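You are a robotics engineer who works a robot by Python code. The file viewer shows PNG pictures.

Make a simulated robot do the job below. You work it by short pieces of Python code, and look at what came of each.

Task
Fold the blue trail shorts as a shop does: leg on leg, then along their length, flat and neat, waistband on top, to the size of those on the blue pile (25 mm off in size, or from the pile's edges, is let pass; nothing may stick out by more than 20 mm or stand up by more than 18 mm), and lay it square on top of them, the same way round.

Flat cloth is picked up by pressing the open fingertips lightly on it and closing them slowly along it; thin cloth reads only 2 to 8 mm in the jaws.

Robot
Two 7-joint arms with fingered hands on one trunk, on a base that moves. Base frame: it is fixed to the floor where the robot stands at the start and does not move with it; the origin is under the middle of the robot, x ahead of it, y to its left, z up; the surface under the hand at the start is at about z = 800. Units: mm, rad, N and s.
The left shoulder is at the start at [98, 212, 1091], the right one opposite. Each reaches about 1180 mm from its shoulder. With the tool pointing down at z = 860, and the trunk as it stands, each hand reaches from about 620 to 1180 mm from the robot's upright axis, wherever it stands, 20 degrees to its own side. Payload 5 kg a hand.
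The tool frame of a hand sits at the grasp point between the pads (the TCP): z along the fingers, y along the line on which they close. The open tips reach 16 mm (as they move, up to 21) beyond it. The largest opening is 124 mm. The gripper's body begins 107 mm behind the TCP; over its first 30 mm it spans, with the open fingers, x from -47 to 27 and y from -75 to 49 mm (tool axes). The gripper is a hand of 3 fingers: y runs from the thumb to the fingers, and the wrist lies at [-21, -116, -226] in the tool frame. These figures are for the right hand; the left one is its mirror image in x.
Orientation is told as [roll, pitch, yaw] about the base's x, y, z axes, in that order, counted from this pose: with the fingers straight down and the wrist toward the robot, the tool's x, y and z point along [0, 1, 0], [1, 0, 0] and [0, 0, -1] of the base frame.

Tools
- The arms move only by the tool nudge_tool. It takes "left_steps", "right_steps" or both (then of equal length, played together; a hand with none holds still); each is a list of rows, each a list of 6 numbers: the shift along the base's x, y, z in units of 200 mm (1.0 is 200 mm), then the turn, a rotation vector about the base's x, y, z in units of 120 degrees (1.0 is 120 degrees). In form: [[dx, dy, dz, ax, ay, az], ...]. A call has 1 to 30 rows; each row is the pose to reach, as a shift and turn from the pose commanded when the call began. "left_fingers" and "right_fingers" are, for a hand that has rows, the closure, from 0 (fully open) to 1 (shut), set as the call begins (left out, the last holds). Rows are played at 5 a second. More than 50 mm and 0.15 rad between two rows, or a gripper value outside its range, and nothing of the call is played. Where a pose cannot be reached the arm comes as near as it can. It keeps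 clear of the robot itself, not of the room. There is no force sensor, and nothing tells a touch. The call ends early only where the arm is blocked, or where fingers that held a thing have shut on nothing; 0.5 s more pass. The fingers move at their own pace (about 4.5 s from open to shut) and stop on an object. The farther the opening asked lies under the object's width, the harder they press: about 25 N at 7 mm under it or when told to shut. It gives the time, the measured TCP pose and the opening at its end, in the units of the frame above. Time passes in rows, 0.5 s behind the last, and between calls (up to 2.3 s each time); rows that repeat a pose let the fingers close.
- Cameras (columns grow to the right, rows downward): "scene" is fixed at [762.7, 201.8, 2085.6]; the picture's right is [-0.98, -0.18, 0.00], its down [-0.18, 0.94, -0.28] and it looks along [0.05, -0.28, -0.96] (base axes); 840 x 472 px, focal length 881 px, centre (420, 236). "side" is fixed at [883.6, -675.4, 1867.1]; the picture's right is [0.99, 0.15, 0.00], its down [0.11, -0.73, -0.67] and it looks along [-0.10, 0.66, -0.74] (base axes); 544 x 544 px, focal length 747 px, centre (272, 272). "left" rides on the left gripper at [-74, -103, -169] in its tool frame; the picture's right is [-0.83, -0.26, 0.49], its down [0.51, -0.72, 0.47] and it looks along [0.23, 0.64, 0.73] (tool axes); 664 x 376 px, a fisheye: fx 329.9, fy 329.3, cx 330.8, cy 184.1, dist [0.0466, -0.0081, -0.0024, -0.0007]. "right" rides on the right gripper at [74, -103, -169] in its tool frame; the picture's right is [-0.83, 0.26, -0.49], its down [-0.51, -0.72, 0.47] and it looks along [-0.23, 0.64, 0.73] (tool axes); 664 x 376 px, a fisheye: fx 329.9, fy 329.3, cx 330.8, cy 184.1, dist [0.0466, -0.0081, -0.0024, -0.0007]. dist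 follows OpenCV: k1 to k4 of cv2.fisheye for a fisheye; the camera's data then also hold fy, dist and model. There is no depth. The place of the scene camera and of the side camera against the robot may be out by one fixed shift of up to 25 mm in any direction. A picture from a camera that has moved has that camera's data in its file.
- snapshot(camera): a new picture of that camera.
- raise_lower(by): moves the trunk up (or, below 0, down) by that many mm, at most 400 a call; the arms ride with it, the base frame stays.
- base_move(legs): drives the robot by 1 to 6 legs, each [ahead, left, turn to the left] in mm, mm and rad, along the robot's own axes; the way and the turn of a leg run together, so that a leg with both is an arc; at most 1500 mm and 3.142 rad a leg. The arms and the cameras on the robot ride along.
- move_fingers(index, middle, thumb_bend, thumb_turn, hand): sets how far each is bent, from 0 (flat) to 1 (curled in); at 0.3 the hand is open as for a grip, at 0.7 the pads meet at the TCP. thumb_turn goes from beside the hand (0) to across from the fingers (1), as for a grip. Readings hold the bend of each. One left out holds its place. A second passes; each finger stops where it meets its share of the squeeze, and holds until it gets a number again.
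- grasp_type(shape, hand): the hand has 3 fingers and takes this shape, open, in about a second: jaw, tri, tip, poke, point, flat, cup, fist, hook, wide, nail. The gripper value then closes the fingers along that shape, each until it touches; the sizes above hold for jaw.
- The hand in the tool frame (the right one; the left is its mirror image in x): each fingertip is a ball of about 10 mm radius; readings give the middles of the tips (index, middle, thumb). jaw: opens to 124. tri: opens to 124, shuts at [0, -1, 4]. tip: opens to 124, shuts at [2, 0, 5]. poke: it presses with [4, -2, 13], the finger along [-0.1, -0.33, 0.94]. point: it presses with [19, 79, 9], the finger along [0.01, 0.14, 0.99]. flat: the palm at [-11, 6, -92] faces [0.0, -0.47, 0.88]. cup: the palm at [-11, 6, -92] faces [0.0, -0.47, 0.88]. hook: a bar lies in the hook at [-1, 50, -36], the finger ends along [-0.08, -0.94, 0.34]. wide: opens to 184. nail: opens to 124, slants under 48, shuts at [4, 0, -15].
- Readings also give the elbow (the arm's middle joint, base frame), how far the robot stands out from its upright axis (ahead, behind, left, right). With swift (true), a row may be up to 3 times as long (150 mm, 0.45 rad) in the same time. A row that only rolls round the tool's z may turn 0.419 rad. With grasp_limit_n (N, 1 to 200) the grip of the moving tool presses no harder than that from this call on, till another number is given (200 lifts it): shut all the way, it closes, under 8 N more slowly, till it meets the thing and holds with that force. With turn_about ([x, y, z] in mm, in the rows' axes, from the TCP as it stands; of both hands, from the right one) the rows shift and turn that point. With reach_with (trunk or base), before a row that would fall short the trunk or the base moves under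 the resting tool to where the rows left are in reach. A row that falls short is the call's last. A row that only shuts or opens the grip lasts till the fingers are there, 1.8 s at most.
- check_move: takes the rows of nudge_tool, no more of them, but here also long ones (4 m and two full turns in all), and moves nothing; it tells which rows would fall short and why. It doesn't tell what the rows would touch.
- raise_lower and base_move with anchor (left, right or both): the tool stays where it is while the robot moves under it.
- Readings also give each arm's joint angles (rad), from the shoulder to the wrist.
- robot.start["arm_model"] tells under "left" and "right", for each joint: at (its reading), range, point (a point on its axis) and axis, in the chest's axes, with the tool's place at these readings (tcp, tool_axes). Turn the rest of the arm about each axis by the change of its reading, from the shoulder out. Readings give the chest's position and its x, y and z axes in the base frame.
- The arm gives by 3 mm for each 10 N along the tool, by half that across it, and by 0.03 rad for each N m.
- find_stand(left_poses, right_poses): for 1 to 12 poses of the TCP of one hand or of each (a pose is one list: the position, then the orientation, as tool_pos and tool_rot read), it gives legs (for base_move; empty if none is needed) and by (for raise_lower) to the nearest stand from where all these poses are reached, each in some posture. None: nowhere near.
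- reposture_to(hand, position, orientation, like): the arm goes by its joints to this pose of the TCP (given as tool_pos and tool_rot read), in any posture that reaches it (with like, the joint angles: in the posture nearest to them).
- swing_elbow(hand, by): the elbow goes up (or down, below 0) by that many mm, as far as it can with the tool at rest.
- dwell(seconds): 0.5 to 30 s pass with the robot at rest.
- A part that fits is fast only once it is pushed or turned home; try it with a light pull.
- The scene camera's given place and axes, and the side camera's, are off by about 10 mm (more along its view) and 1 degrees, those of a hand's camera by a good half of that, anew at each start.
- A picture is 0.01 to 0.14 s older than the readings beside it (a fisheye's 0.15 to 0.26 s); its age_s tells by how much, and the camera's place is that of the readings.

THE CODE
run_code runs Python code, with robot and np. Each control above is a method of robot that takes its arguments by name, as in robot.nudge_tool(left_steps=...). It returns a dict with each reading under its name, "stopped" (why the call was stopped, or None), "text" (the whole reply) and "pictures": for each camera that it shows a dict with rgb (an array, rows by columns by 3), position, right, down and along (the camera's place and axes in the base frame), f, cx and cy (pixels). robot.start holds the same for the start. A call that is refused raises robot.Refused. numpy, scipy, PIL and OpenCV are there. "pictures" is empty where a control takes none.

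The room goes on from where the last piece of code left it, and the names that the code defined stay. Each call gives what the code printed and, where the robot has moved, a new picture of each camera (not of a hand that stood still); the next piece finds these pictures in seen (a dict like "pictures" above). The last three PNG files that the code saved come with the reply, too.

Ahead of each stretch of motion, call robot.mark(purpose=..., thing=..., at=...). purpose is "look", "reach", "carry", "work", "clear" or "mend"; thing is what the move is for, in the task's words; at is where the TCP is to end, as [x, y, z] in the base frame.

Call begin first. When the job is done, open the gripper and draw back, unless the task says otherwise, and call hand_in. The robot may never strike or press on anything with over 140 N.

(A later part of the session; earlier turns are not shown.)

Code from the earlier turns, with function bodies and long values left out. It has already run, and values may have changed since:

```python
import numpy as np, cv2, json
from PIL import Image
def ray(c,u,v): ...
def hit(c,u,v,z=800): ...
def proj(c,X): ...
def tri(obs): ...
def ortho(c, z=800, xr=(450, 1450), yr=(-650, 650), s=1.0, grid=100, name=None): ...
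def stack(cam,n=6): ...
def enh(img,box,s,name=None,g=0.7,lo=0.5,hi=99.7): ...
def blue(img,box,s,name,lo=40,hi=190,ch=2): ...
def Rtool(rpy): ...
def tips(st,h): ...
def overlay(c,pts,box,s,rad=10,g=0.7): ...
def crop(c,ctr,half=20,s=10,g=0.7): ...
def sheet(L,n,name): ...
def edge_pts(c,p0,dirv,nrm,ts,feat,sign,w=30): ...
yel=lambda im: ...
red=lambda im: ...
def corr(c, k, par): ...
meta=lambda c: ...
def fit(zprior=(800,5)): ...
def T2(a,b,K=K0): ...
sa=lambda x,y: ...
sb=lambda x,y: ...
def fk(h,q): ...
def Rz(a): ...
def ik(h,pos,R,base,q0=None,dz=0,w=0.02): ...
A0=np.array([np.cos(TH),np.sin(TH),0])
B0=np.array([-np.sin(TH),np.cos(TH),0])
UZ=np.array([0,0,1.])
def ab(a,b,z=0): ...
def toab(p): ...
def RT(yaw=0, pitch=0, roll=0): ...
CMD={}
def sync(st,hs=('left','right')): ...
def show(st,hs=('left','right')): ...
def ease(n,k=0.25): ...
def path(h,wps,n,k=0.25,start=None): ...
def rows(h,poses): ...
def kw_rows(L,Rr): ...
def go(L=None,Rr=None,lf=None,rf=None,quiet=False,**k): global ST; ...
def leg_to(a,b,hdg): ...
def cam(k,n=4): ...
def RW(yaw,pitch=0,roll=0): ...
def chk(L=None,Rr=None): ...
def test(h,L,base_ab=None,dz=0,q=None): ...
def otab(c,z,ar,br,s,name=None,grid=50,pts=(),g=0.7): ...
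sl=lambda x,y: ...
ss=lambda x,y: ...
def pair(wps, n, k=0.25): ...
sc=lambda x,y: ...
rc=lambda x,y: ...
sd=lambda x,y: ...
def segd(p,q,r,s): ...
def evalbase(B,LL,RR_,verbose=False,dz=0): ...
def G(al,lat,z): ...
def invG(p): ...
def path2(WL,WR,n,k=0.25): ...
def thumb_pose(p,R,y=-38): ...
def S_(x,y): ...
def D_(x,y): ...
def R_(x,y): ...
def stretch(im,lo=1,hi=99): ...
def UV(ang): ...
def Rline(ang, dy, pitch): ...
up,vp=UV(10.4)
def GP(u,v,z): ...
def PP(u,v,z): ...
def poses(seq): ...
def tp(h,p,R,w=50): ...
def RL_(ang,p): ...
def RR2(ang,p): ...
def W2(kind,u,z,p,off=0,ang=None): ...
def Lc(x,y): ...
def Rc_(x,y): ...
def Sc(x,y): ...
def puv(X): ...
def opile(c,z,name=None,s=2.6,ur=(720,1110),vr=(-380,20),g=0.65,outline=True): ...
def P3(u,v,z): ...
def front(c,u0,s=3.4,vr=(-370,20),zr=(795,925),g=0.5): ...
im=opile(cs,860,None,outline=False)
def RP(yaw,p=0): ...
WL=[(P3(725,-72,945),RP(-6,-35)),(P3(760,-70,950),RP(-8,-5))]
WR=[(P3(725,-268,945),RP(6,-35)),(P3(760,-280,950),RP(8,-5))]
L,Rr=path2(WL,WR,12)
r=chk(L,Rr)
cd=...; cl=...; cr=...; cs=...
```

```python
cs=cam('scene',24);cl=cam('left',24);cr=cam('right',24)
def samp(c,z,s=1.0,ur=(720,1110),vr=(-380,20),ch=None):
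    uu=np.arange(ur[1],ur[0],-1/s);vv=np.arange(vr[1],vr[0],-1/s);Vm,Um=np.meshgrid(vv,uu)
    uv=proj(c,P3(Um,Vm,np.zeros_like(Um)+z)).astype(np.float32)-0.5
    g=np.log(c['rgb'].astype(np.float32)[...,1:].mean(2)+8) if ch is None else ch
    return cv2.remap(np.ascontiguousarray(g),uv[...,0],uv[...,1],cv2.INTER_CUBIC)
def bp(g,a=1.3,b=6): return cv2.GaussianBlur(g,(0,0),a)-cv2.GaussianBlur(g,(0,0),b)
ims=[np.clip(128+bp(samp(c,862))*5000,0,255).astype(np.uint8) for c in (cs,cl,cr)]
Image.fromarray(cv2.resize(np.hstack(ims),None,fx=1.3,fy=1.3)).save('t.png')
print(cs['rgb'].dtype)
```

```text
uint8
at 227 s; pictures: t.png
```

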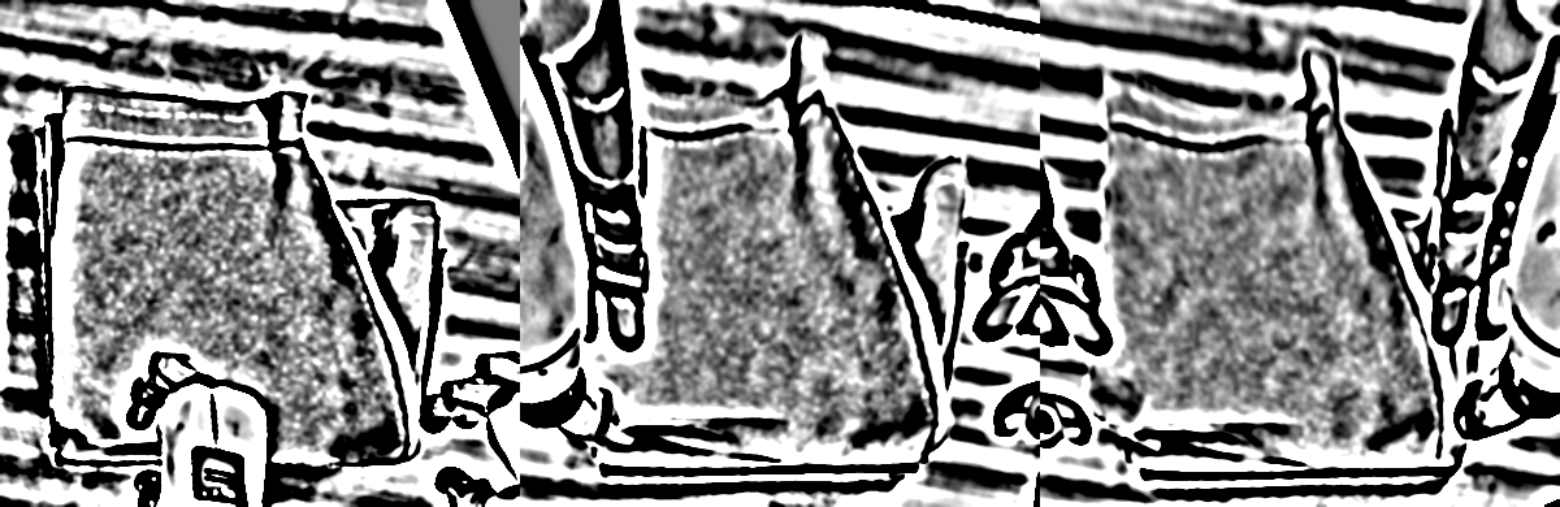

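```python
def tex(c,z,a=1.6,b=5,off=(0,0)):
    g=samp(c,z,ur=(720+off[0],1110+off[0]),vr=(-380+off[1],20+off[1]))
    return np.clip(bp(g,a,b),-0.025,0.025)
def ncc(A,B,w=9):
    f=lambda x:cv2.GaussianBlur(x,(0,0),w)
    a=A-f(A);b=B-f(B);return f(a*b)/np.sqrt(f(a*a)*f(b*b)+1e-12)
zs=np.arange(845,895,1.0)
TS=[tex(cs,z) for z in zs]
roi=(slice(1110-980,1110-850),slice(20+90,20+210))
best={}
for nm,c in (('l',cl),('r',cr)):
    sc=[]
    for dv in range(-8,9,1):
        V=np.array([ncc(TS[i],tex(c,z,off=(0,dv)))[roi] for i,z in enumerate(zs)])
        sc.append((V.max(0).mean(),dv,np.median(zs[V.argmax(0)])))
    best[nm]=max(sc);print(nm,sorted(sc)[-3:])
def hmap(c,dv,w=8):
    V=np.array([ncc(TS[i],tex(c,z,off=(0,dv)),w) for i,z in enumerate(zs)]);return V
VLm=hmap(cl,best['l'][1]);VRm=hmap(cr,best['r'][1])
np.set_printoptions(linewidth=200)
for nm,V in (('left',VLm),('right',VRm)):
    print(nm,'   ',list(range(-45,-300,-20)))
    for u in range(1020,760,-20):
        print(u,' '.join(('%4d'%zs[V[:,1110-u,20-v].argmax()] if V[:,1110-u,20-v].max()>0.5 else '   .') for v in range(-45,-300,-20)))
```

```text
l [(np.float32(0.6330738), -1, np.float64(870.0)), (np.float32(0.65946037), -3, np.float64(871.0)), (np.float32(0.6898425), -2, np.float64(871.0))]
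r [(np.float32(0.60880333), -3, np.float64(864.0)), (np.float32(0.6636899), -1, np.float64(863.0)), (np.float32(0.6652491), -2, np.float64(864.0))]
left     [-45, -65, -85, -105, -125, -145, -165, -185, -205, -225, -245, -265, -285]
1020    .    .    .  867  891  848  866  866    .  872  879  879  878
1000    .    .  870  869  871  873  872  872    .  894  872  872  872
980    .    .    .  868  870  872  873  872  871    .    .  894  872
960    .    .    .  869  868  868  868  871  875  865    .  871    .
940    .    .    .  870  869  868  868  870  877  893    .    .    .
920    .    .    .  872  870  870  871  871  873  892  863    .  876
900    .    .    .  872  871  871  872  871  871  878  888  886  883
880    .    .    .  872  871  871  871  870  870  874  889  887  884
860    .    .    .  872  871  870  870  869  870  872  889  888  884
840    .    .    .    .    .  873  872  870  870  870  878  885  882
820    .    .    .    .    .    .    .    .    .  873  875  881  881
800    .    .    .    .    .    .    .    .  880  879    .  882  881
780    .    .    .    .    .    .    .    .  882  876    .  885  884
right     [-45, -65, -85, -105, -125, -145, -165, -185, -205, -225, -245, -265, -285]
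1020  870  867  862  861  888  886    .    .    .  867  890  875    .
1000  869  866  863  862  864  866  866  867  868  866  866  867    .
980    .    .  862  861  862  865  866  874  876  859    .  893    .
960    .    .  864  862  862  861  861  863  875  861  893  854    .
940  867  865  865  863  862  861  862  862  868  888    .    .    .
920  865  866  867    .  863    .  865  865  866  874  867  858    .
900  865  866  867  865  864  865  865  864  863  869  864  863    .
880    .  867    .    .  864  864  864  863  863  867  871  878    .
860    .  866    .    .  864  863  864  863  863  865  872  881    .
840    .    .    .    .    .    .  866  864  863  864  869    .    .
820    .    .    .    .    .    .    .    .    .    .  867  878  872
800    .    .    .    .    .    .    .    .  873  873  873  892  878
780  891    .    .    .    .    .    .    .  875  871  873  881  886
at 227 s; pictures: none, as the robot has not moved
```

```python
cl_pre=cl;cs_pre=cs;cr_pre=cr
PL0=CMD['left']
WL=[(P3(764,-70,925),RP(-8,-4)),(P3(765,-70,900),RP(-8,-2)),(P3(765,-70,873),RP(-8,-2))]
WR=[(P3(870,-252,942),RP(20,-2)),(P3(905,-241,912),RP(24,0)),(P3(905,-243,868),RP(24,0))]
L,Rr=path2(WL,WR,14)
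r=chk(L,Rr)
if 'every row is in reach' in r['text']:
    robot.mark(purpose='work',thing='blue trail shorts: pat the fold and the side seam flat',at=Rr[-1][0].tolist())
    go(L,Rr,rf=0.55)
```

```text
left max step 11.2 0.014
right max step 22.1 0.036
every row is in reach
left fingertips at the last pose, as now bent (base frame): [[752.0, -241.0, 869.0], [760.0, -218.0, 869.0], [713.0, -218.0, 868.0]]
right fingertips at the last pose, as now bent (base frame): [[856.0, -412.0, 863.0], [860.0, -434.0, 863.0], [813.0, -429.0, 864.0]]
t 231.0 stopped None base [73.0, 87.8, -0.266] chest [150.0, 65.3, 1101.7]
left pos [ 734.2 -224.9  874.5] ab [764.7  69.8 874.5] dev [-0.1  0.7  1.5] [-0.002 -0.005  0.   ] w 24.9 bend [0.62, 0.62, 0.62, 1.0] 
   tips [[-8.7, 22.3, 5.1], [15.2, 21.8, 5.3], [-0.1, -23.7, 3.2]] q [ 1.95  0.32 -1.29  1.92  0.72 -1.71  1.32] elbow [539. 502. 984.]
right pos [ 836.  -423.5  867.7] ab [934.1 -75.4 867.7] dev [ 0.2  0.2 -0.3] [-0.002  0.002 -0.007] w 56.8 bend [0.52, 0.52, 0.5, 1.0] 
   tips [[9.5, 38.5, 5.0], [-16.0, 37.8, 5.2], [0.1, -38.9, 2.6]] q [ 1.73  0.87 -0.87  1.58  1.2  -1.25  0.09] elbow [ 503. -397.  962.]
at 231 s; pictures: scene, right, left, side
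```

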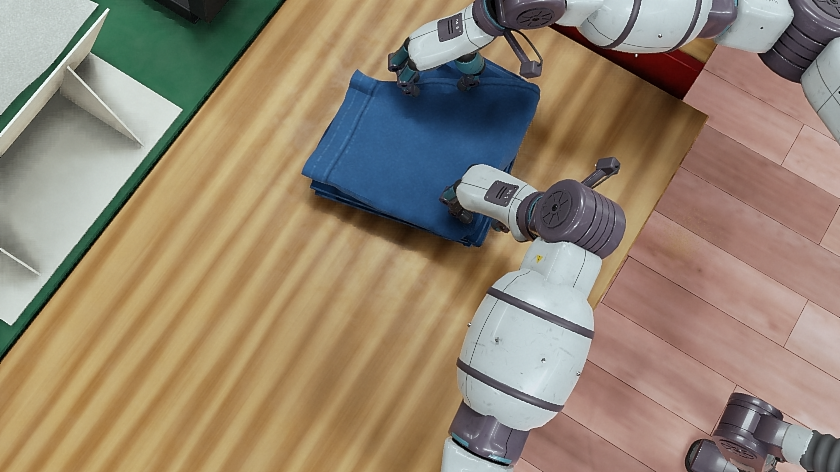

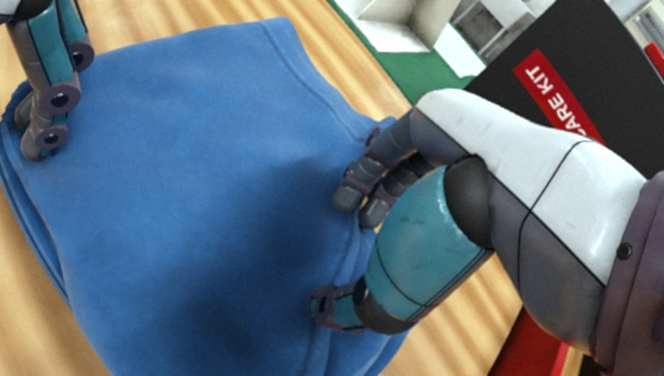

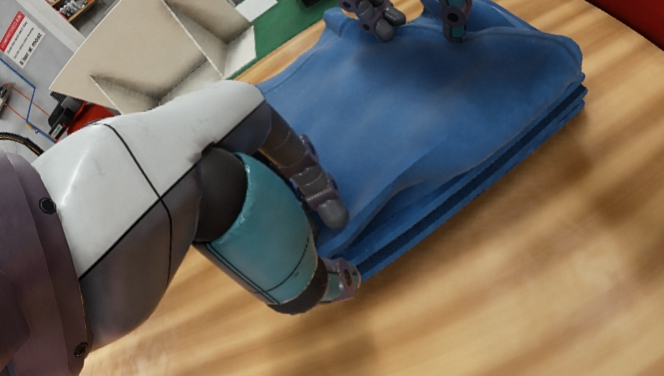

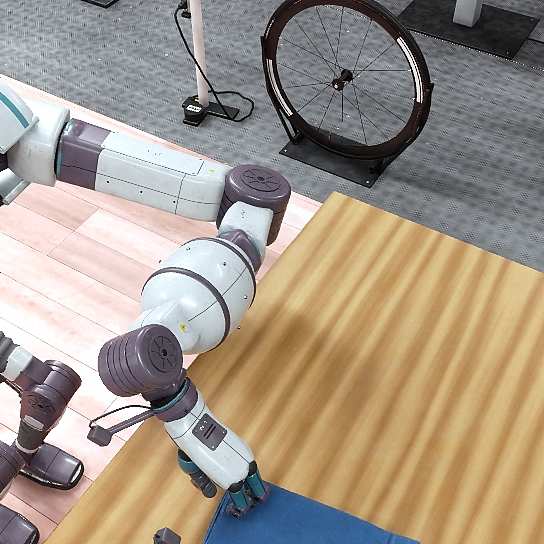

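```python
WL=[(P3(764,-70,925),RP(-8,-4)),PL0]
WR=[(P3(905,-243,920),RP(24,0)),(P3(905,-262,955),RP(22,0))]
L,Rr=path2(WL,WR,7)
robot.mark(purpose='clear',thing='blue trail shorts',at=Rr[-1][0].tolist())
go(L,Rr)
cs=cam('scene',12);cl=cam('left',12);cr=cam('right',12)
Image.fromarray(np.vstack([enh(cl_pre['rgb'],(290,20,600,330),2.4,g=0.6),enh(cl['rgb'],(290,20,600,330),2.4,g=0.6)]).reshape(2,744,744,3).transpose(1,0,2,3).reshape(744,1488,3)).save('h.png')
Image.fromarray(np.hstack([opile(cs_pre,862,None,s=1.9,outline=False),opile(cs,862,None,s=1.9,outline=False)])).save('s.png')
```

```text
t 233.6 stopped None base [72.9, 87.8, -0.266] chest [150.2, 65.0, 1102.3]
left pos [ 729.  -224.5  950.3] ab [759.7  68.2 950.3] dev [-0.4  0.1  0.3] [-0.001 -0.002  0.   ] w 24.4 bend [0.61, 0.62, 0.62, 1.0] 
   tips [[-7.8, 21.6, 5.3], [15.7, 21.7, 5.1], [-0.1, -23.7, 3.2]] q [ 2.02  0.3  -1.22  1.94  0.76 -1.78  1.31] elbow [ 549.  497. 1022.]
right pos [ 831.9 -442.6  955.1] ab [937.5 -94.6 955.1] dev [-0.  -0.3  0.1] [ 0.     0.    -0.002] w 55.4 bend [0.52, 0.52, 0.52, 1.0] 
   tips [[8.7, 37.0, 4.3], [-16.0, 37.8, 5.2], [0.0, -38.9, 4.4]] q [ 1.84  0.86 -0.82  1.56  1.24 -1.38  0.1 ] elbow [ 514. -396.  997.]
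at 234 s; pictures: scene, right, left, side, h.png, s.png
```

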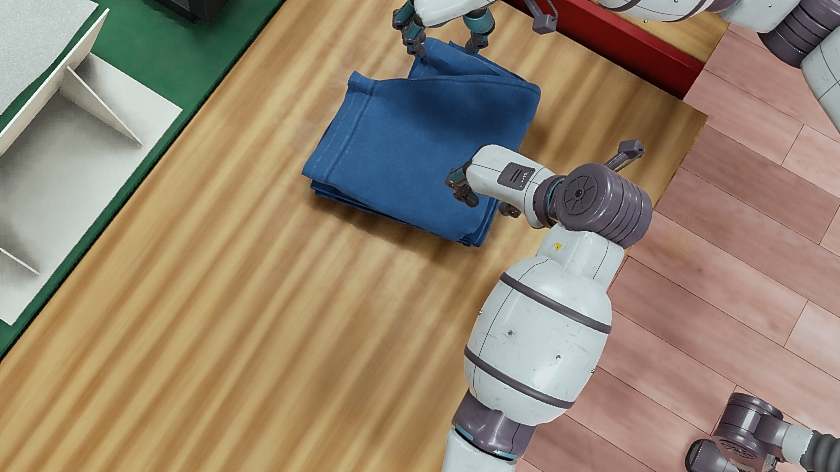

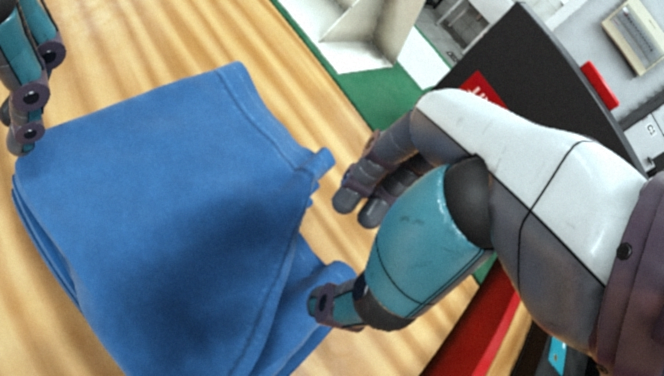

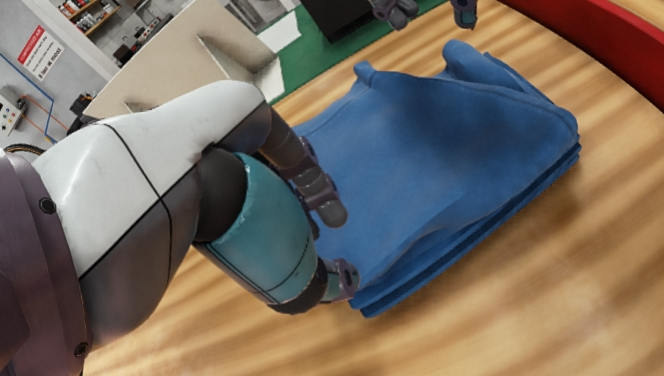

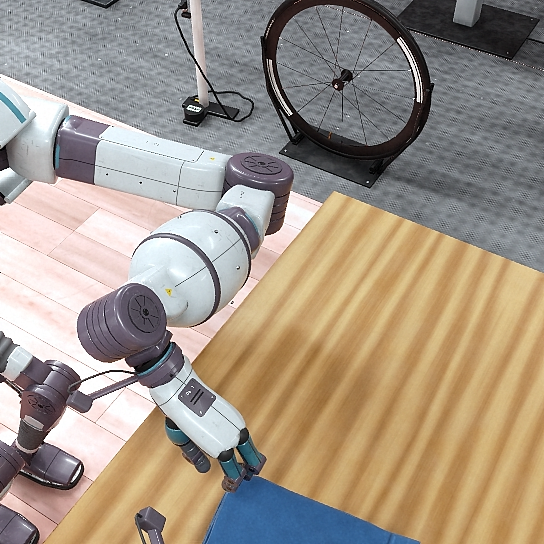

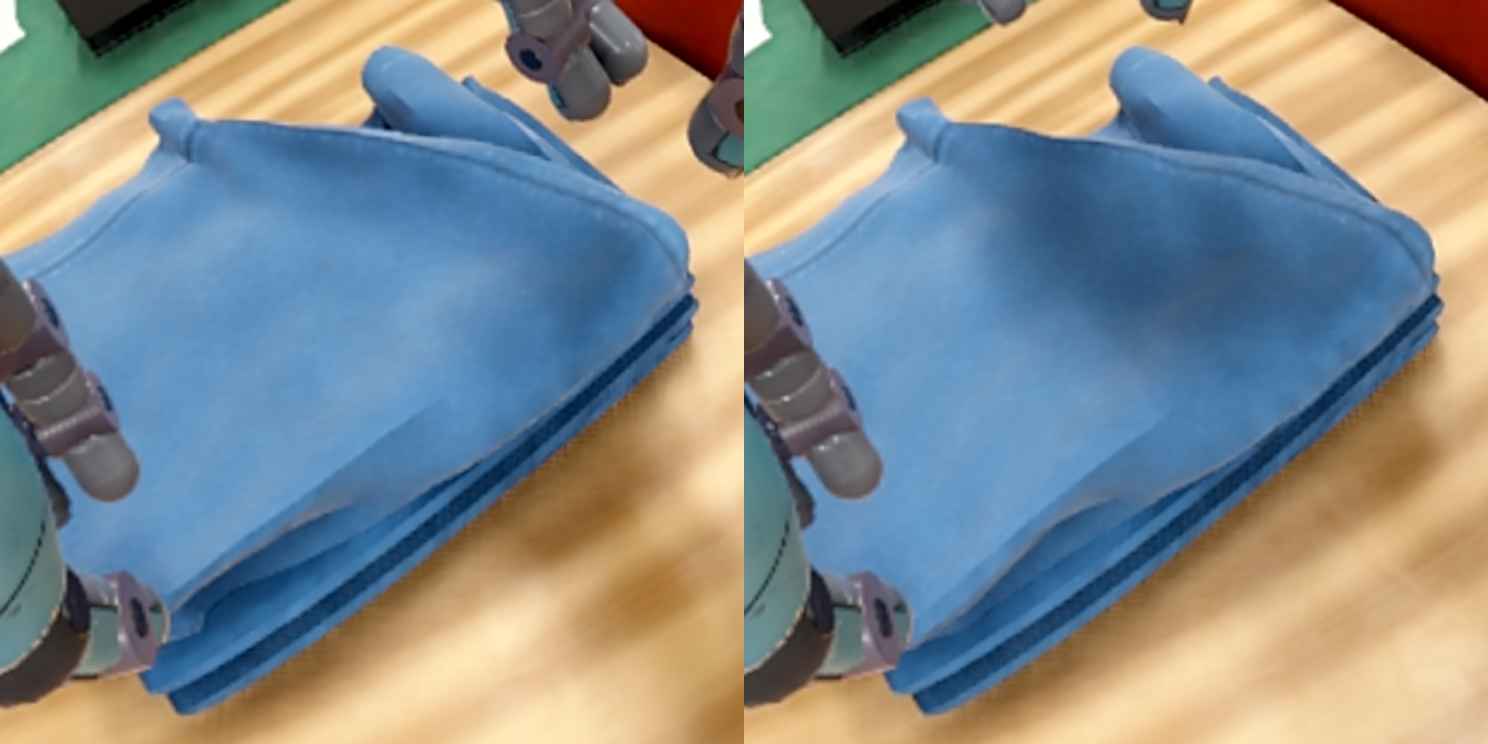

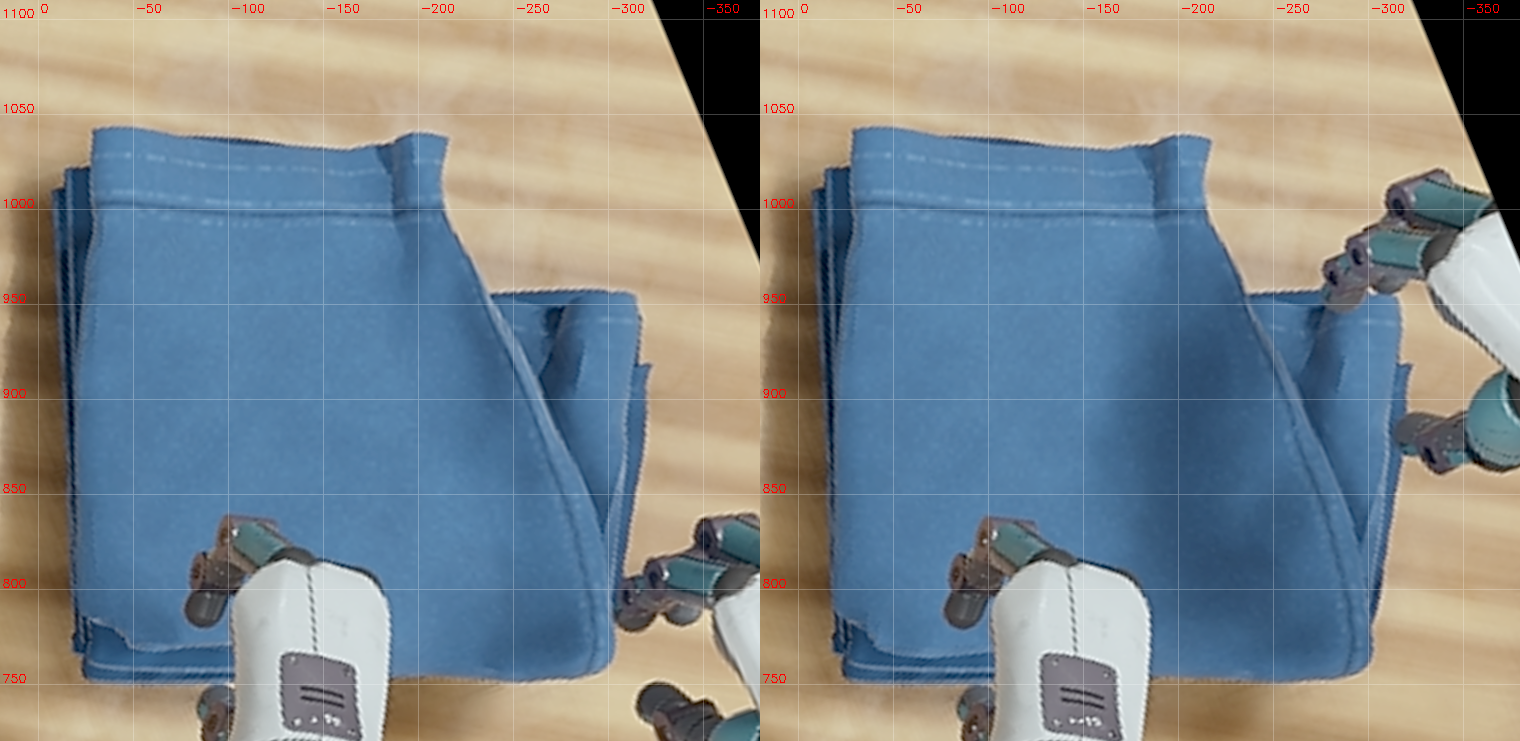

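```python
def heights(cs_,c_,dv=-2,w=6.5,thr=0.55,us=range(1020,760,-15),vs=range(-45,-310,-15)):
    zs_=np.arange(848,900,1.0)
    V=np.array([ncc(tex(cs_,z),tex(c_,z,off=(0,dv)),w) for z in zs_])
    print('    ',' '.join('%4d'%v for v in vs))
    for u in us: print('%4d'%u,' '.join(('%4d'%zs_[V[:,1110-u,20-v].argmax()] if V[:,1110-u,20-v].max()>thr else '   .') for v in vs))
cs=cam('scene',24);cl=cam('left',24);cr=cam('right',24)
heights(cs_pre,cl_pre);heights(cs,cl)
enh(cr['rgb'],(220,110,400,376),4,'r.png',g=0.7)
```

```text
-45  -60  -75  -90 -105 -120 -135 -150 -165 -180 -195 -210 -225 -240 -255 -270 -285 -300
1020    .    .    .  853  867  891  890  849  866  866  851    .  872  893  879  879  878  877
1005    .    .    .  869  869  870  873    .    .  871    .  896  895  872  873  872  872  872
 990    .    .    .  869  868  870  872  873  872  872    .  888  897  896  895  872  872  872
 975    .    .    .    .  868  868  869  872  873  872  874  870    .  879    .    .    .    .
 960    .    .    .    .  868  868  867  868  868  870  878  889  896  898  872    .    .    .
 945    .    .    .    .  869  869  868  867  868  868  875  892  893    .    .    .    .    .
 930    .    .    .    .  871  870  869  870  870    .  871  876  892  867  864  861  887    .
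 915    .    .    .    .  872  870  870  871  872  871    .  873  872  892    .  883  877  867
 900    .    .    .    .  871  871  871  872  872  871  870  871  878  888  887  884  884  871
 885    .    .    .    .  872  871  871  871  871  871  869  870  874  889  888  886  884  873
 870    .    .    .    .  872  871  870  870  870  870  869  870  873  889  889  888  848  874
 855    .    .    .    .  873  871  870  871  871  870  870  870  871  876  888  887  883  872
 840    .    .    .    .    .    .    .  874  872  871  870  869  870  875  881  884  882    .
 825    .    .    .    .    .    .    .    .    .  872  871  871  871  873  881  881    .    .
 810    .    .    .    .    .    .    .    .    .    .    .  877  877  876  850  882  880    .
 795    .    .    .    .    .    .    .    .    .    .  881  880    .    .    .  883  882    .
 780  848    .    .    .    .    .    .    .    .    .  884  881  875    .  875  885  885  885
 765    .  866  887    .    .    .    .    .    .    .    .  860  876  876    .  888  882    .
      -45  -60  -75  -90 -105 -120 -135 -150 -165 -180 -195 -210 -225 -240 -255 -270 -285 -300
1020    .    .    .  866  865  889  889  888  857  868  848    .  870  878  891  877  877  876
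1005    .    .    .  867  867  869  871  872    .  870  853  894  894  870  871  871  870    .
 990    .    .    .  867  866  868  870  871  871  871    .    .  895  894  894  870    .    .
 975    .    .    .    .  866  866  868  870  871  871  869  883    .  877    .    .    .    .
 960    .    .    .    .  867  866  866  866  867  869  878  881  877  873  871    .    .    .
 945    .    .    .    .  868  868  866  866  867  867  870  872    .    .    .  858    .    .
 930    .    .    .    .  870  868  867  868  869  870  870  870  870  876    .    .  885  848
 915    .    .    .    .  871  869  869  870  870  870  870  870  872  877    .  879  884  866
 900    .    .    .    .  870  870  870  871  870  870  869  868  873  877  876  878  882  870
 885    .    .    .    .  871  870  869  869  870  869  868  868  872  875  875  875  879  867
 870    .    .    .    .  871  869  869  868    .  868  868  869  870  876  875  875  874  870
 855    .    .    .    .    .  870  870    .    .  869  868  869  869    .  876  876  876  872
 840    .    .    .    .    .    .    .    .  871  869  868  868  868  869  877  876  875  867
 825    .    .    .    .    .    .    .    .    .    .  870  869  870  871    .  875  874    .
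 810    .    .    .    .    .    .    .    .    .    .    .    .  876  874  875  877  876    .
 795    .    .    .    .    .    .    .    .    .    .    .  881  878  877    .  880  879    .
 780    .    .  879    .    .    .    .    .    .    .    .    .  879  897    .  883  881  897
 765    .    .  873    .    .    .    .    .    .    .    .  861  878  879    .  885  880  895
at 234 s; pictures: r.png
```

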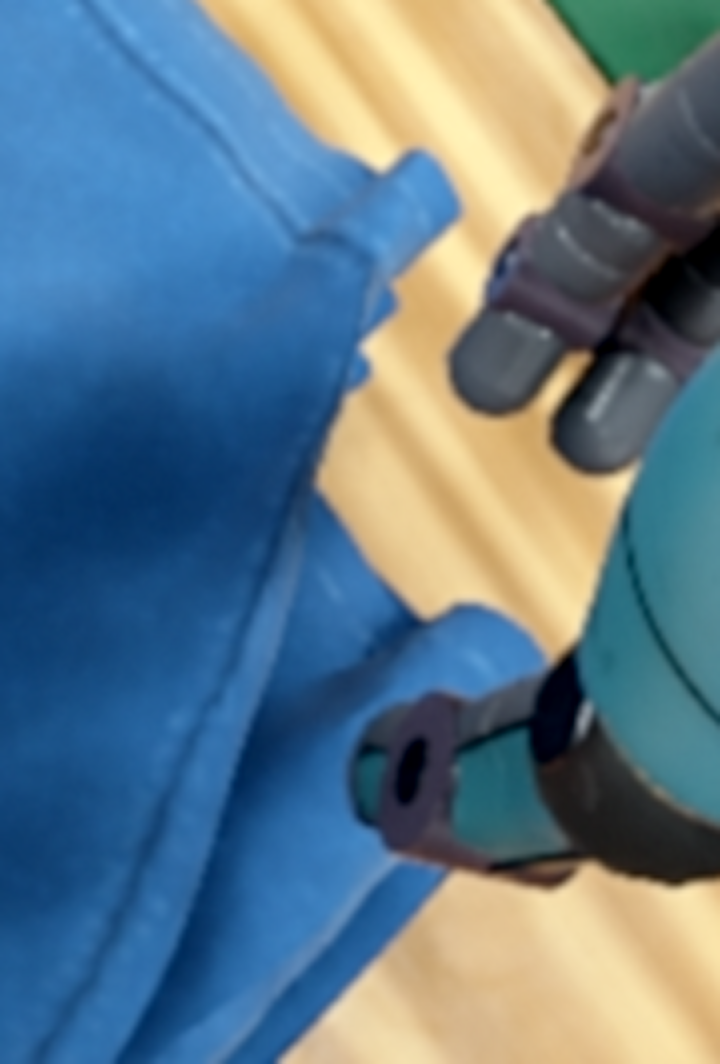

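```python
robot.mark(purpose='reach',thing='waist corner of the blue trail shorts (elbow over the counter)',at=P3(998,-203,863).tolist())
ST=robot.swing_elbow(hand='right',by=110);show(ST,['right'])
WL=[(P3(762,-160,935),RP(-4,-3)),(P3(762,-185,903),RP(-2,-2)),(P3(762,-185,872),RP(-2,-2))]
WR=[(P3(975,-208,945),RP(14,0)),(P3(997,-198,908),RP(12,0)),(P3(997,-207,863),RP(12,0))]
L,Rr=path2(WL,WR,13)
r=chk(L,Rr)
test('right',[(tuple(toab(w[0]).round()),w[1]) for w in WR])
```

```text
t 235.3 stopped None base [72.9, 87.8, -0.266] chest [150.3, 65.0, 1101.8]
right pos [ 831.7 -442.5  955.1] ab [937.3 -94.6 955.1] dev [-0.2 -0.2  0.1] [-0.005  0.001 -0.003] w 55.4 bend [0.52, 0.52, 0.52, 1.0] 
   tips [[8.7, 37.0, 4.3], [-16.0, 37.8, 5.2], [0.0, -38.9, 4.4]] q [ 2.24  0.98 -1.44  1.56  1.49 -1.1   0.16] elbow [ 496. -429. 1106.]
left max step 18.9 0.016
right max step 20.0 0.028
every row is in reach
left fingertips at the last pose, as now bent (base frame): [[727.0, -351.0, 868.0], [733.0, -327.0, 868.0], [685.0, -332.0, 867.0]]
right fingertips at the last pose, as now bent (base frame): [[970.0, -400.0, 858.0], [971.0, -424.0, 858.0], [894.0, -408.0, 859.0]]
right (np.float64(996.0), np.float64(-29.0), np.float64(945.0)) err 0 0.00 [ 2.24  0.81 -1.47  1.42  1.37 -1.09  0.35] elbow [ 551. -363. 1110.] wrist [ 899.  -96. 1170.]
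right (np.float64(1016.0), np.float64(-15.0), np.float64(908.0)) err 0 0.00 [ 2.2   0.76 -1.49  1.36  1.33 -1.05  0.39] elbow [ 564. -344. 1097.] wrist [ 917.  -79. 1134.]
right (np.float64(1018.0), np.float64(-24.0), np.float64(863.0)) err 0 0.00 [ 2.15  0.77 -1.5   1.36  1.31 -0.99  0.38] elbow [ 561. -348. 1078.] wrist [ 919.  -88. 1088.]
at 235 s; pictures: scene, side
```

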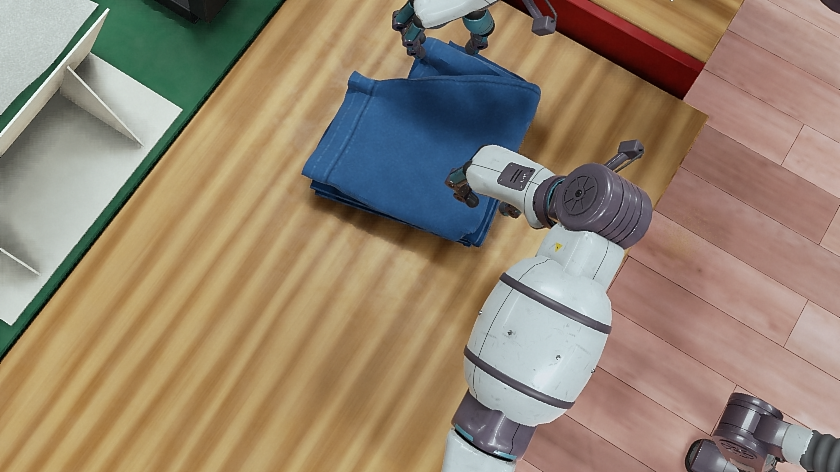

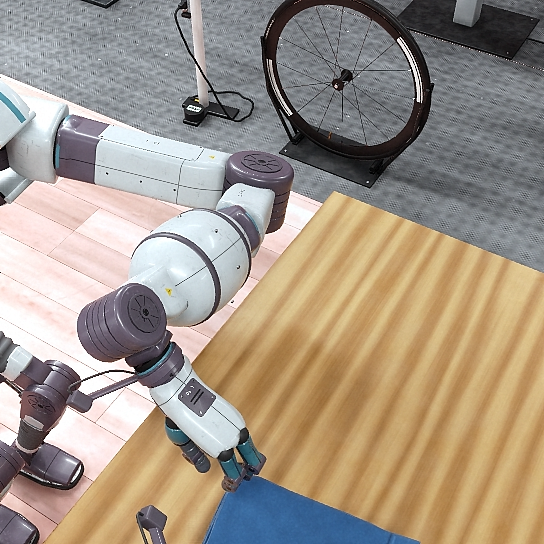

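```python
robot.mark(purpose='work',thing='blue trail shorts: pat the waist corner and the fold flat',at=Rr[-1][0].tolist())
go(L+[L[-1]],Rr+[Rr[-1]],rf=0.8)
```

```text
t 238.5 stopped None base [73.0, 87.8, -0.266] chest [149.5, 65.9, 1102.2]
left pos [ 706.8 -337.2  875. ] ab [781.9 -44.5 875. ] dev [-1.   0.3  3. ] [ 0.    -0.007 -0.001] w 24.9 bend [0.63, 0.63, 0.62, 1.0] 
   tips [[-9.3, 21.7, 5.8], [15.5, 20.7, 4.1], [-0.1, -23.7, 3.2]] q [ 2.07  0.08 -1.43  1.69  0.77 -1.71  1.52] elbow [ 578.  390. 1035.]
right pos [ 932.6 -406.4  866. ] ab [1017.  -23.  866.] dev [-0.6  0.9  3. ] [0.002 0.    0.   ] w 23.8 bend [0.62, 0.62, 0.62, 1.0] 
   tips [[8.6, 22.0, 5.2], [-15.1, 22.1, 5.3], [-0.1, -23.1, 3.3]] q [ 2.15  0.76 -1.49  1.35  1.3  -1.    0.38] elbow [ 561. -347. 1075.]
at 238 s; pictures: scene, right, left, side
```

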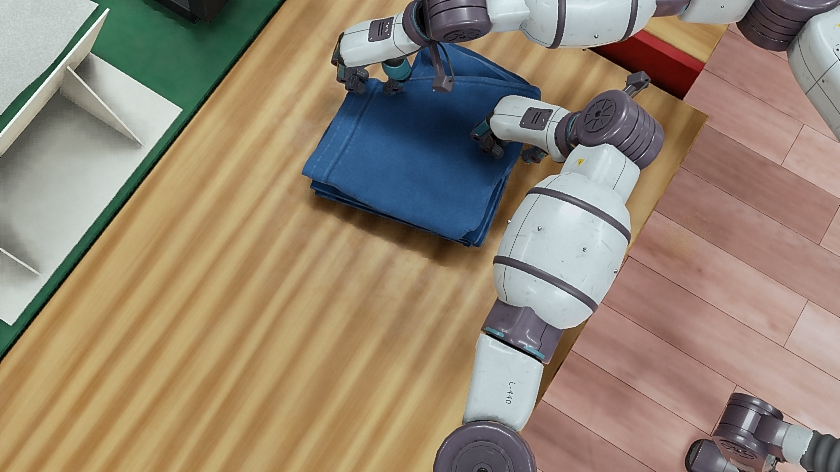

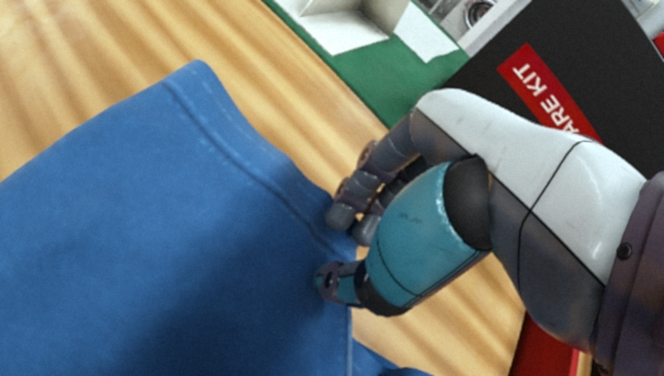

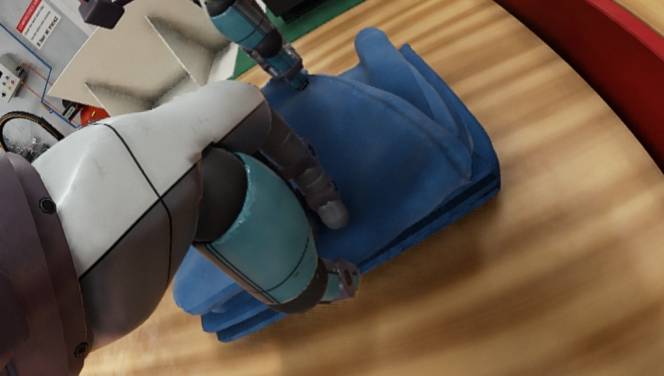

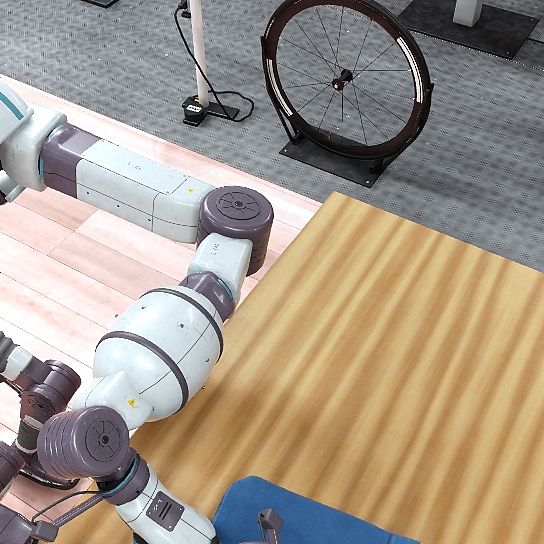

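```python
WL=[(P3(762,-183,900),RP(-3,-2)),(P3(763,-155,912),RP(-6,-2)),(P3(765,-127,900),RP(-10,-2)),(P3(765,-125,873),RP(-10,-2))]
WR=[(P3(995,-209,905),RP(12,0)),(P3(955,-250,925),RP(6,0)),(P3(913,-286,910),RP(0,0)),(P3(912,-289,865),RP(0,0))]
L,Rr=path2(WL,WR,14)
r=chk(L,Rr)
if 'every row is in reach' in r['text']:
    robot.mark(purpose='work',thing='blue trail shorts: pat the hem corner and the fold flat',at=Rr[-1][0].tolist())
    go(L+[L[-1]],Rr+[Rr[-1]],rf=0.7)
```

```text
left max step 11.9 0.023
right max step 22.8 0.035
every row is in reach
left fingertips at the last pose, as now bent (base frame): [[739.0, -296.0, 869.0], [748.0, -274.0, 870.0], [702.0, -271.0, 868.0]]
right fingertips at the last pose, as now bent (base frame): [[857.0, -466.0, 860.0], [852.0, -490.0, 860.0], [811.0, -466.0, 862.0]]
t 242.2 stopped None base [72.9, 87.8, -0.266] chest [149.8, 65.6, 1102.6]
left pos [ 722.4 -279.6  875.4] ab [774.5  14.8 875.4] dev [-0.6 -0.2  2.4] [-0.002 -0.005  0.001] w 24.9 bend [0.62, 0.62, 0.62, 1.0] 
   tips [[-7.4, 22.1, 5.2], [16.0, 21.9, 4.8], [-0.1, -23.7, 3.2]] q [ 2.06  0.24 -1.41  1.83  0.79 -1.62  1.38] elbow [ 561.  464. 1030.]
right pos [ 833.3 -470.   866.4] ab [ 949.2 -119.5  866.4] dev [0.1 0.1 1.4] [-0.003 -0.003 -0.003] w 36.7 bend [0.58, 0.58, 0.58, 1.0] 
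   tips [[8.2, 28.1, 5.3], [-14.8, 27.8, 5.2], [-0.6, -29.3, 3.0]] q [ 2.17  1.   -1.53  1.62  1.17 -1.05  0.67] elbow [ 490. -435. 1083.]
at 242 s; pictures: scene, right, left, side
```

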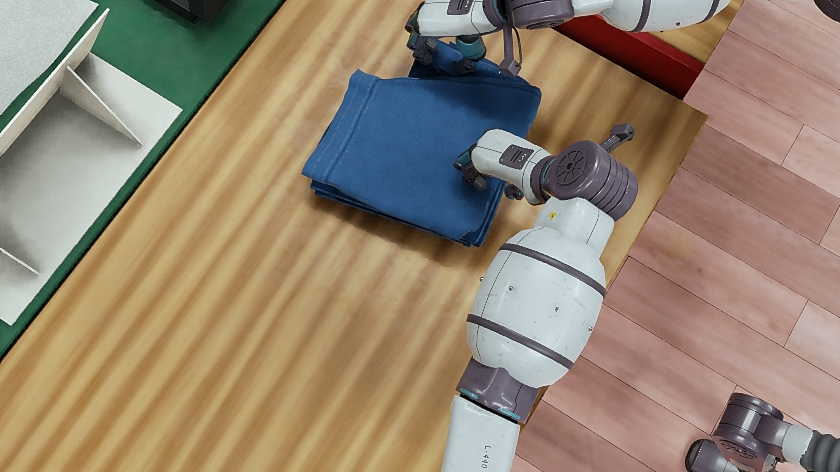

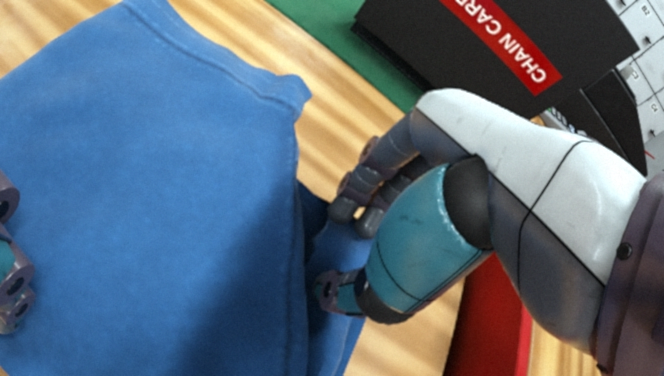

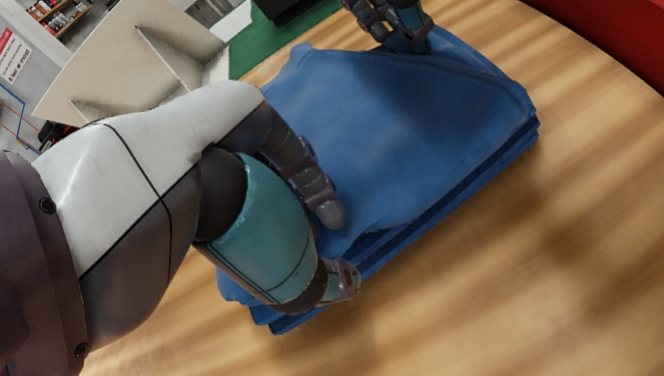

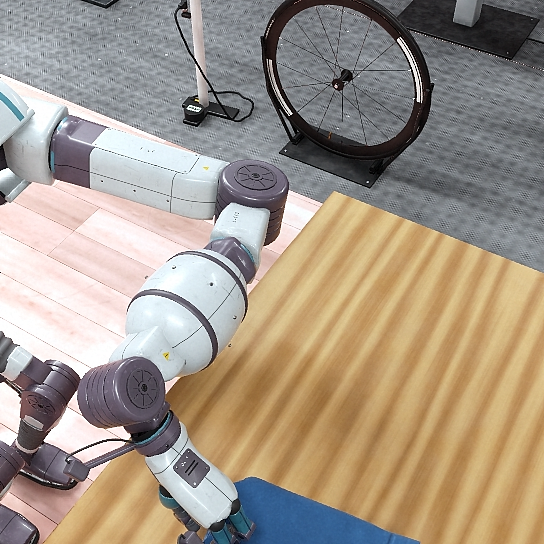

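```python
WL=[(P3(765,-123,902),RP(-10,-2)),(P3(768,-82,915),RP(-9,-2)),(P3(771,-40,905),RP(-8,-2)),(P3(771,-38,873),RP(-8,-2))]
WR=[(P3(910,-290,905),RP(0,0)),(P3(830,-280,922),RP(4,0)),(P3(755,-268,908),RP(8,0)),(P3(752,-268,868),RP(8,0))]
L,Rr=path2(WL,WR,15)
r=chk(L,Rr)
if 'every row is in reach' in r['text']:
    robot.mark(purpose='work',thing='blue trail shorts: pat the corners of the fold flat',at=Rr[-1][0].tolist())
    go(L+[L[-1]],Rr+[Rr[-1]])
```

```text
left max step 14.0 0.005
right max step 26.0 0.019
every row is in reach
left fingertips at the last pose, as now bent (base frame): [[765.0, -211.0, 869.0], [773.0, -188.0, 869.0], [725.0, -188.0, 868.0]]
right fingertips at the last pose, as now bent (base frame): [[709.0, -411.0, 864.0], [708.0, -434.0, 863.0], [652.0, -415.0, 865.0]]
t 246.0 stopped None base [73.0, 87.8, -0.266] chest [150.4, 65.2, 1100.9]
left pos [ 746.4 -195.9  874.2] ab [765.  101.3 874.2] dev [-0.4 -0.4  1.2] [ 0.    -0.005 -0.001] w 26.6 bend [0.63, 0.63, 0.62, 1.0] 
   tips [[-8.5, 22.0, 4.0], [15.7, 21.9, 3.6], [-0.1, -23.7, 3.2]] q [ 2.04  0.41 -1.39  1.95  0.8  -1.62  1.37] elbow [ 531.  541. 1025.]
right pos [ 680.7 -416.7  869.1] ab [ 787.8 -127.9  869.1] dev [-0.2  0.   1.1] [-0.002  0.002 -0.008] w 37.2 bend [0.58, 0.58, 0.57, 1.0] 
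   tips [[8.2, 28.1, 5.3], [-15.8, 28.4, 4.6], [-0.2, -30.6, 2.8]] q [ 2.17  1.27 -1.53  2.06  1.18 -1.07  0.7 ] elbow [ 388. -511. 1086.]
at 246 s; pictures: scene, right, left, side
```

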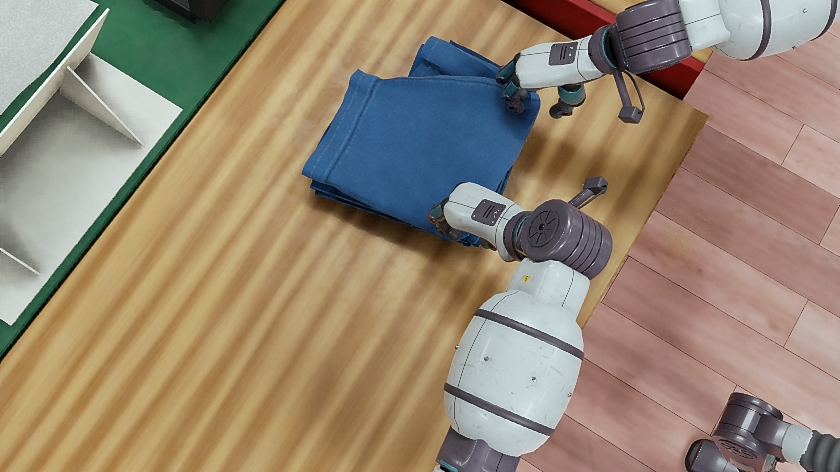

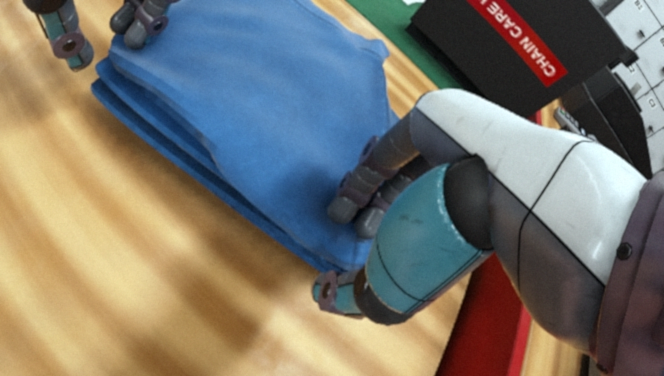

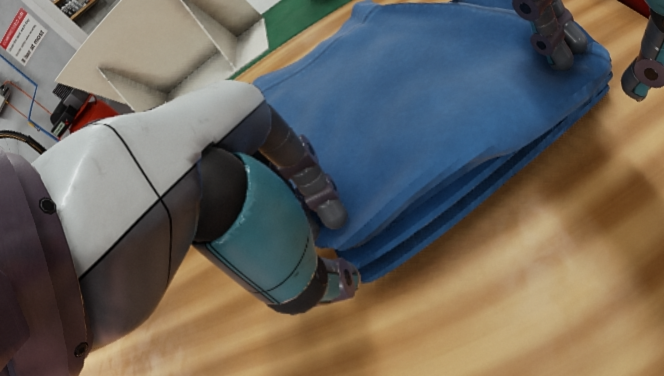

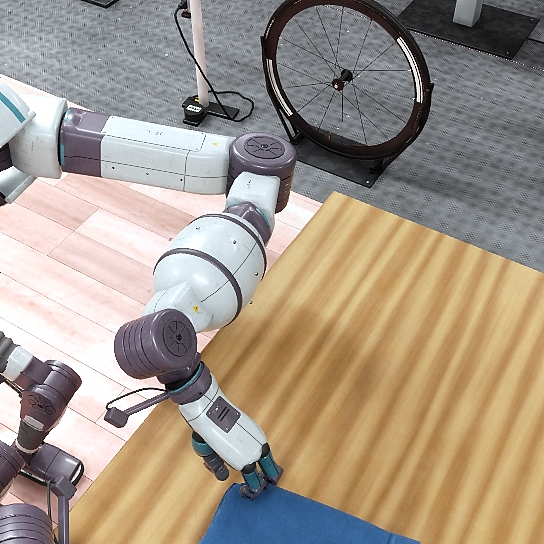

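```python
WL=[(P3(768,-36,915),RP(-8,-2)),(P3(725,-15,955),RP(-10,-6))]
WR=[(P3(750,-270,912),RP(8,0)),(P3(725,-310,955),RP(8,-6))]
L,Rr=path2(WL,WR,8)
r=robot.check_move(**kw_rows(L,Rr))
if 'every row is in reach' in r['text']:
    robot.mark(purpose='clear',thing='blue trail shorts',at=Rr[-1][0].tolist())
    go(L,Rr)
    cs=cam('scene',24);cl=cam('left',24);cr=cam('right',24)
    heights(cs,cl,vs=range(-30,-320,-15),us=range(1035,745,-15));heights(cs,cr,vs=range(-30,-320,-15),us=range(1035,745,-15))
    opile(cs,862,'s.png',outline=False)
    Image.fromarray(np.hstack([opile(cl,868,None,s=1.9,outline=False),opile(cr,862,None,s=1.9,outline=False)])).save('h.png')
else: print(r['text'])
```

```text
t 248.0 stopped None base [73.0, 87.8, -0.266] chest [150.7, 65.1, 1101.2]
left pos [ 705.8 -162.9  955.2] ab [714.9 116.5 955.2] dev [-0.7  0.7  0.2] [-0.001  0.002 -0.003] w 25.2 bend [0.62, 0.62, 0.62, 1.0] 
   tips [[-9.3, 22.6, 5.7], [15.7, 21.9, 3.6], [-0.1, -23.7, 3.2]] q [ 2.13  0.46 -1.31  2.12  0.87 -1.71  1.39] elbow [ 522.  566. 1067.]
right pos [ 645.6 -452.7  955. ] ab [ 768.9 -174.5  955. ] dev [-0.3 -0.4  0. ] [-0.002 -0.    -0.006] w 37.2 bend [0.58, 0.58, 0.57, 1.0] 
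   tips [[8.2, 28.1, 5.3], [-14.8, 27.6, 5.8], [-0.2, -30.6, 2.8]] q [ 2.23  1.4  -1.42  2.12  1.27 -1.08  0.6 ] elbow [ 327. -540. 1098.]
      -30  -45  -60  -75  -90 -105 -120 -135 -150 -165 -180 -195 -210 -225 -240 -255 -270 -285 -300 -315
1035    .  871  882  898  897  862    .  859  858  880  862  886  893    .    .    .    .    .  848  865
1020    .  872    .    .  877  851  880  895  893    .  864  883    .    .  862  868  867  881  890  865
1005    .  872  870  867  865  865  866  868  869    .    .    .  896  895  895  861  862  861  861  861
 990    .  871  868  866  864  864  864  867  868  884    .    .  872  895  884  883  893  861  861  862
 975  853    .    .  866  864  863  864  864  866  866    .  866  870  873    .    .    .    .  890  890
 960  853  870    .  867  866  865  864  863  863  864  864  865  868  872    .  885  860    .    .    .
 945    .  869  868  868  867  865  865  864  863  864  864    .  866    .  897    .    .    .  881  887
 930    .    .  868  868  868    .  866  865  865  866  866  866  866    .    .    .    .  856    .    .
 915  854  868  868  869  869  868  867  866  867  867  867  866  866  868    .    .  871  874  872    .
 900    .  869  869  870  870  868  867  867  867  867  867  865  865  868  875    .  873  873  867  864
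 885    .  870  870  871    .  868  866  866  866  866  866  865  865  868  872  872  871  871  868  864
 870    .    .  870    .    .    .  866  865  865  865  865  864  865  866  873  873  871  852  868  865
 855  857  871  869    .    .  868    .  867  866  866  865  865  865  865  868  873  873  871  869  891
 840  856    .    .    .    .    .    .  869  869  868  866  864  864  864  865  873  873  871  869  890
 825  856    .  873  872  871    .  872  871  871  870  867  866  865  864  864  871  871  870  865  859
 810    .    .    .    .  873  873    .  873  872  871  871    .  867  867  867  868  871  870  848  863
 795  858    .    .    .    .    .    .  876    .    .  874  873  872  869  867  867  871  871    .  894
 780    .    .    .    .    .  877    .  876  876    .    .  874    .  869  867    .  871  871    .  874
 765    .    .    .    .    .    .  866  871  870    .    .  852  868  866  865    .  872  871    .    .
 750    .    .    .    .    .    .    .  861  860    .  854  852  853  853    .    .    .  867  866    .
      -30  -45  -60  -75  -90 -105 -120 -135 -150 -165 -180 -195 -210 -225 -240 -255 -270 -285 -300 -315
1035    .  870  885  886  865  884  864  865  865    .    .    .  899    .    .  872  848  848  859    .
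1020    .  870  869  880  880    .  883    .  881    .    .    .    .  863  863  885  872  886  895    .
1005    .  870  869  866  864  863  864  866  867    .    .    .    .  862  862  862  864  864  864    .
 990    .    .  867  864  863  862  863  865  866  866  865    .  870    .  888  899  899  863  898  896
 975    .    .    .    .  862  861  861  862  864  864    .    .  868  870  867  852  852    .    .    .
 960    .  868    .  865  863    .  862  862  862  862  862    .  867  870  887  852  851    .    .    .
 945    .  867  866  865    .    .  863  862  862  862  862    .    .    .    .    .    .    .    .    .
 930    .  866  865  866    .  866  864  863    .    .  864  864    .  866    .    .    .  863    .    .
 915    .  865  865  867  867  866  865    .  865  865  865  864  865  866  860  858  850    .    .    .
 900    .    .  866    .  867  865  864  865  865  865  865  864  864  867  869  867  860  855    .    .
 885    .    .  867  867    .    .  865  864  864  864  865  863  863  866  870  873  867  867  877    .
 870  861    .  868  850    .    .    .  863  863  864  863  863  863  865  868  872  862  849  878    .
 855    .  869  867    .    .  866    .  864    .  865  864  863  863  864  865  870  866  862  863  861
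 840    .    .    .    .    .    .    .    .    .  866  865  864  863  863  864  870  870  866  863    .
 825  862    .    .  869  868    .    .  869  869  869  867  865  865  864  863  875  868  866  860    .
 810  863    .    .    .    .    .    .    .  870  870  869  869  868  867  865  867  869  866  860    .
 795    .    .    .    .    .    .    .    .  874  874    .  872  870  869  866  866  870  868    .    .
 780    .    .    .    .    .  853    .  875  875  874  875  873  872  868  866    .  870  869  864    .
 765    .    .    .    .    .    .  865  871  870  863  853    .  867  866  865    .  872    .    .    .
 750    .    .    .    .    .    .    .  861  861    .  854  854  853  855  855  883  848  848    .    .
at 248 s; pictures: scene, right, left, side, s.png, h.png
```

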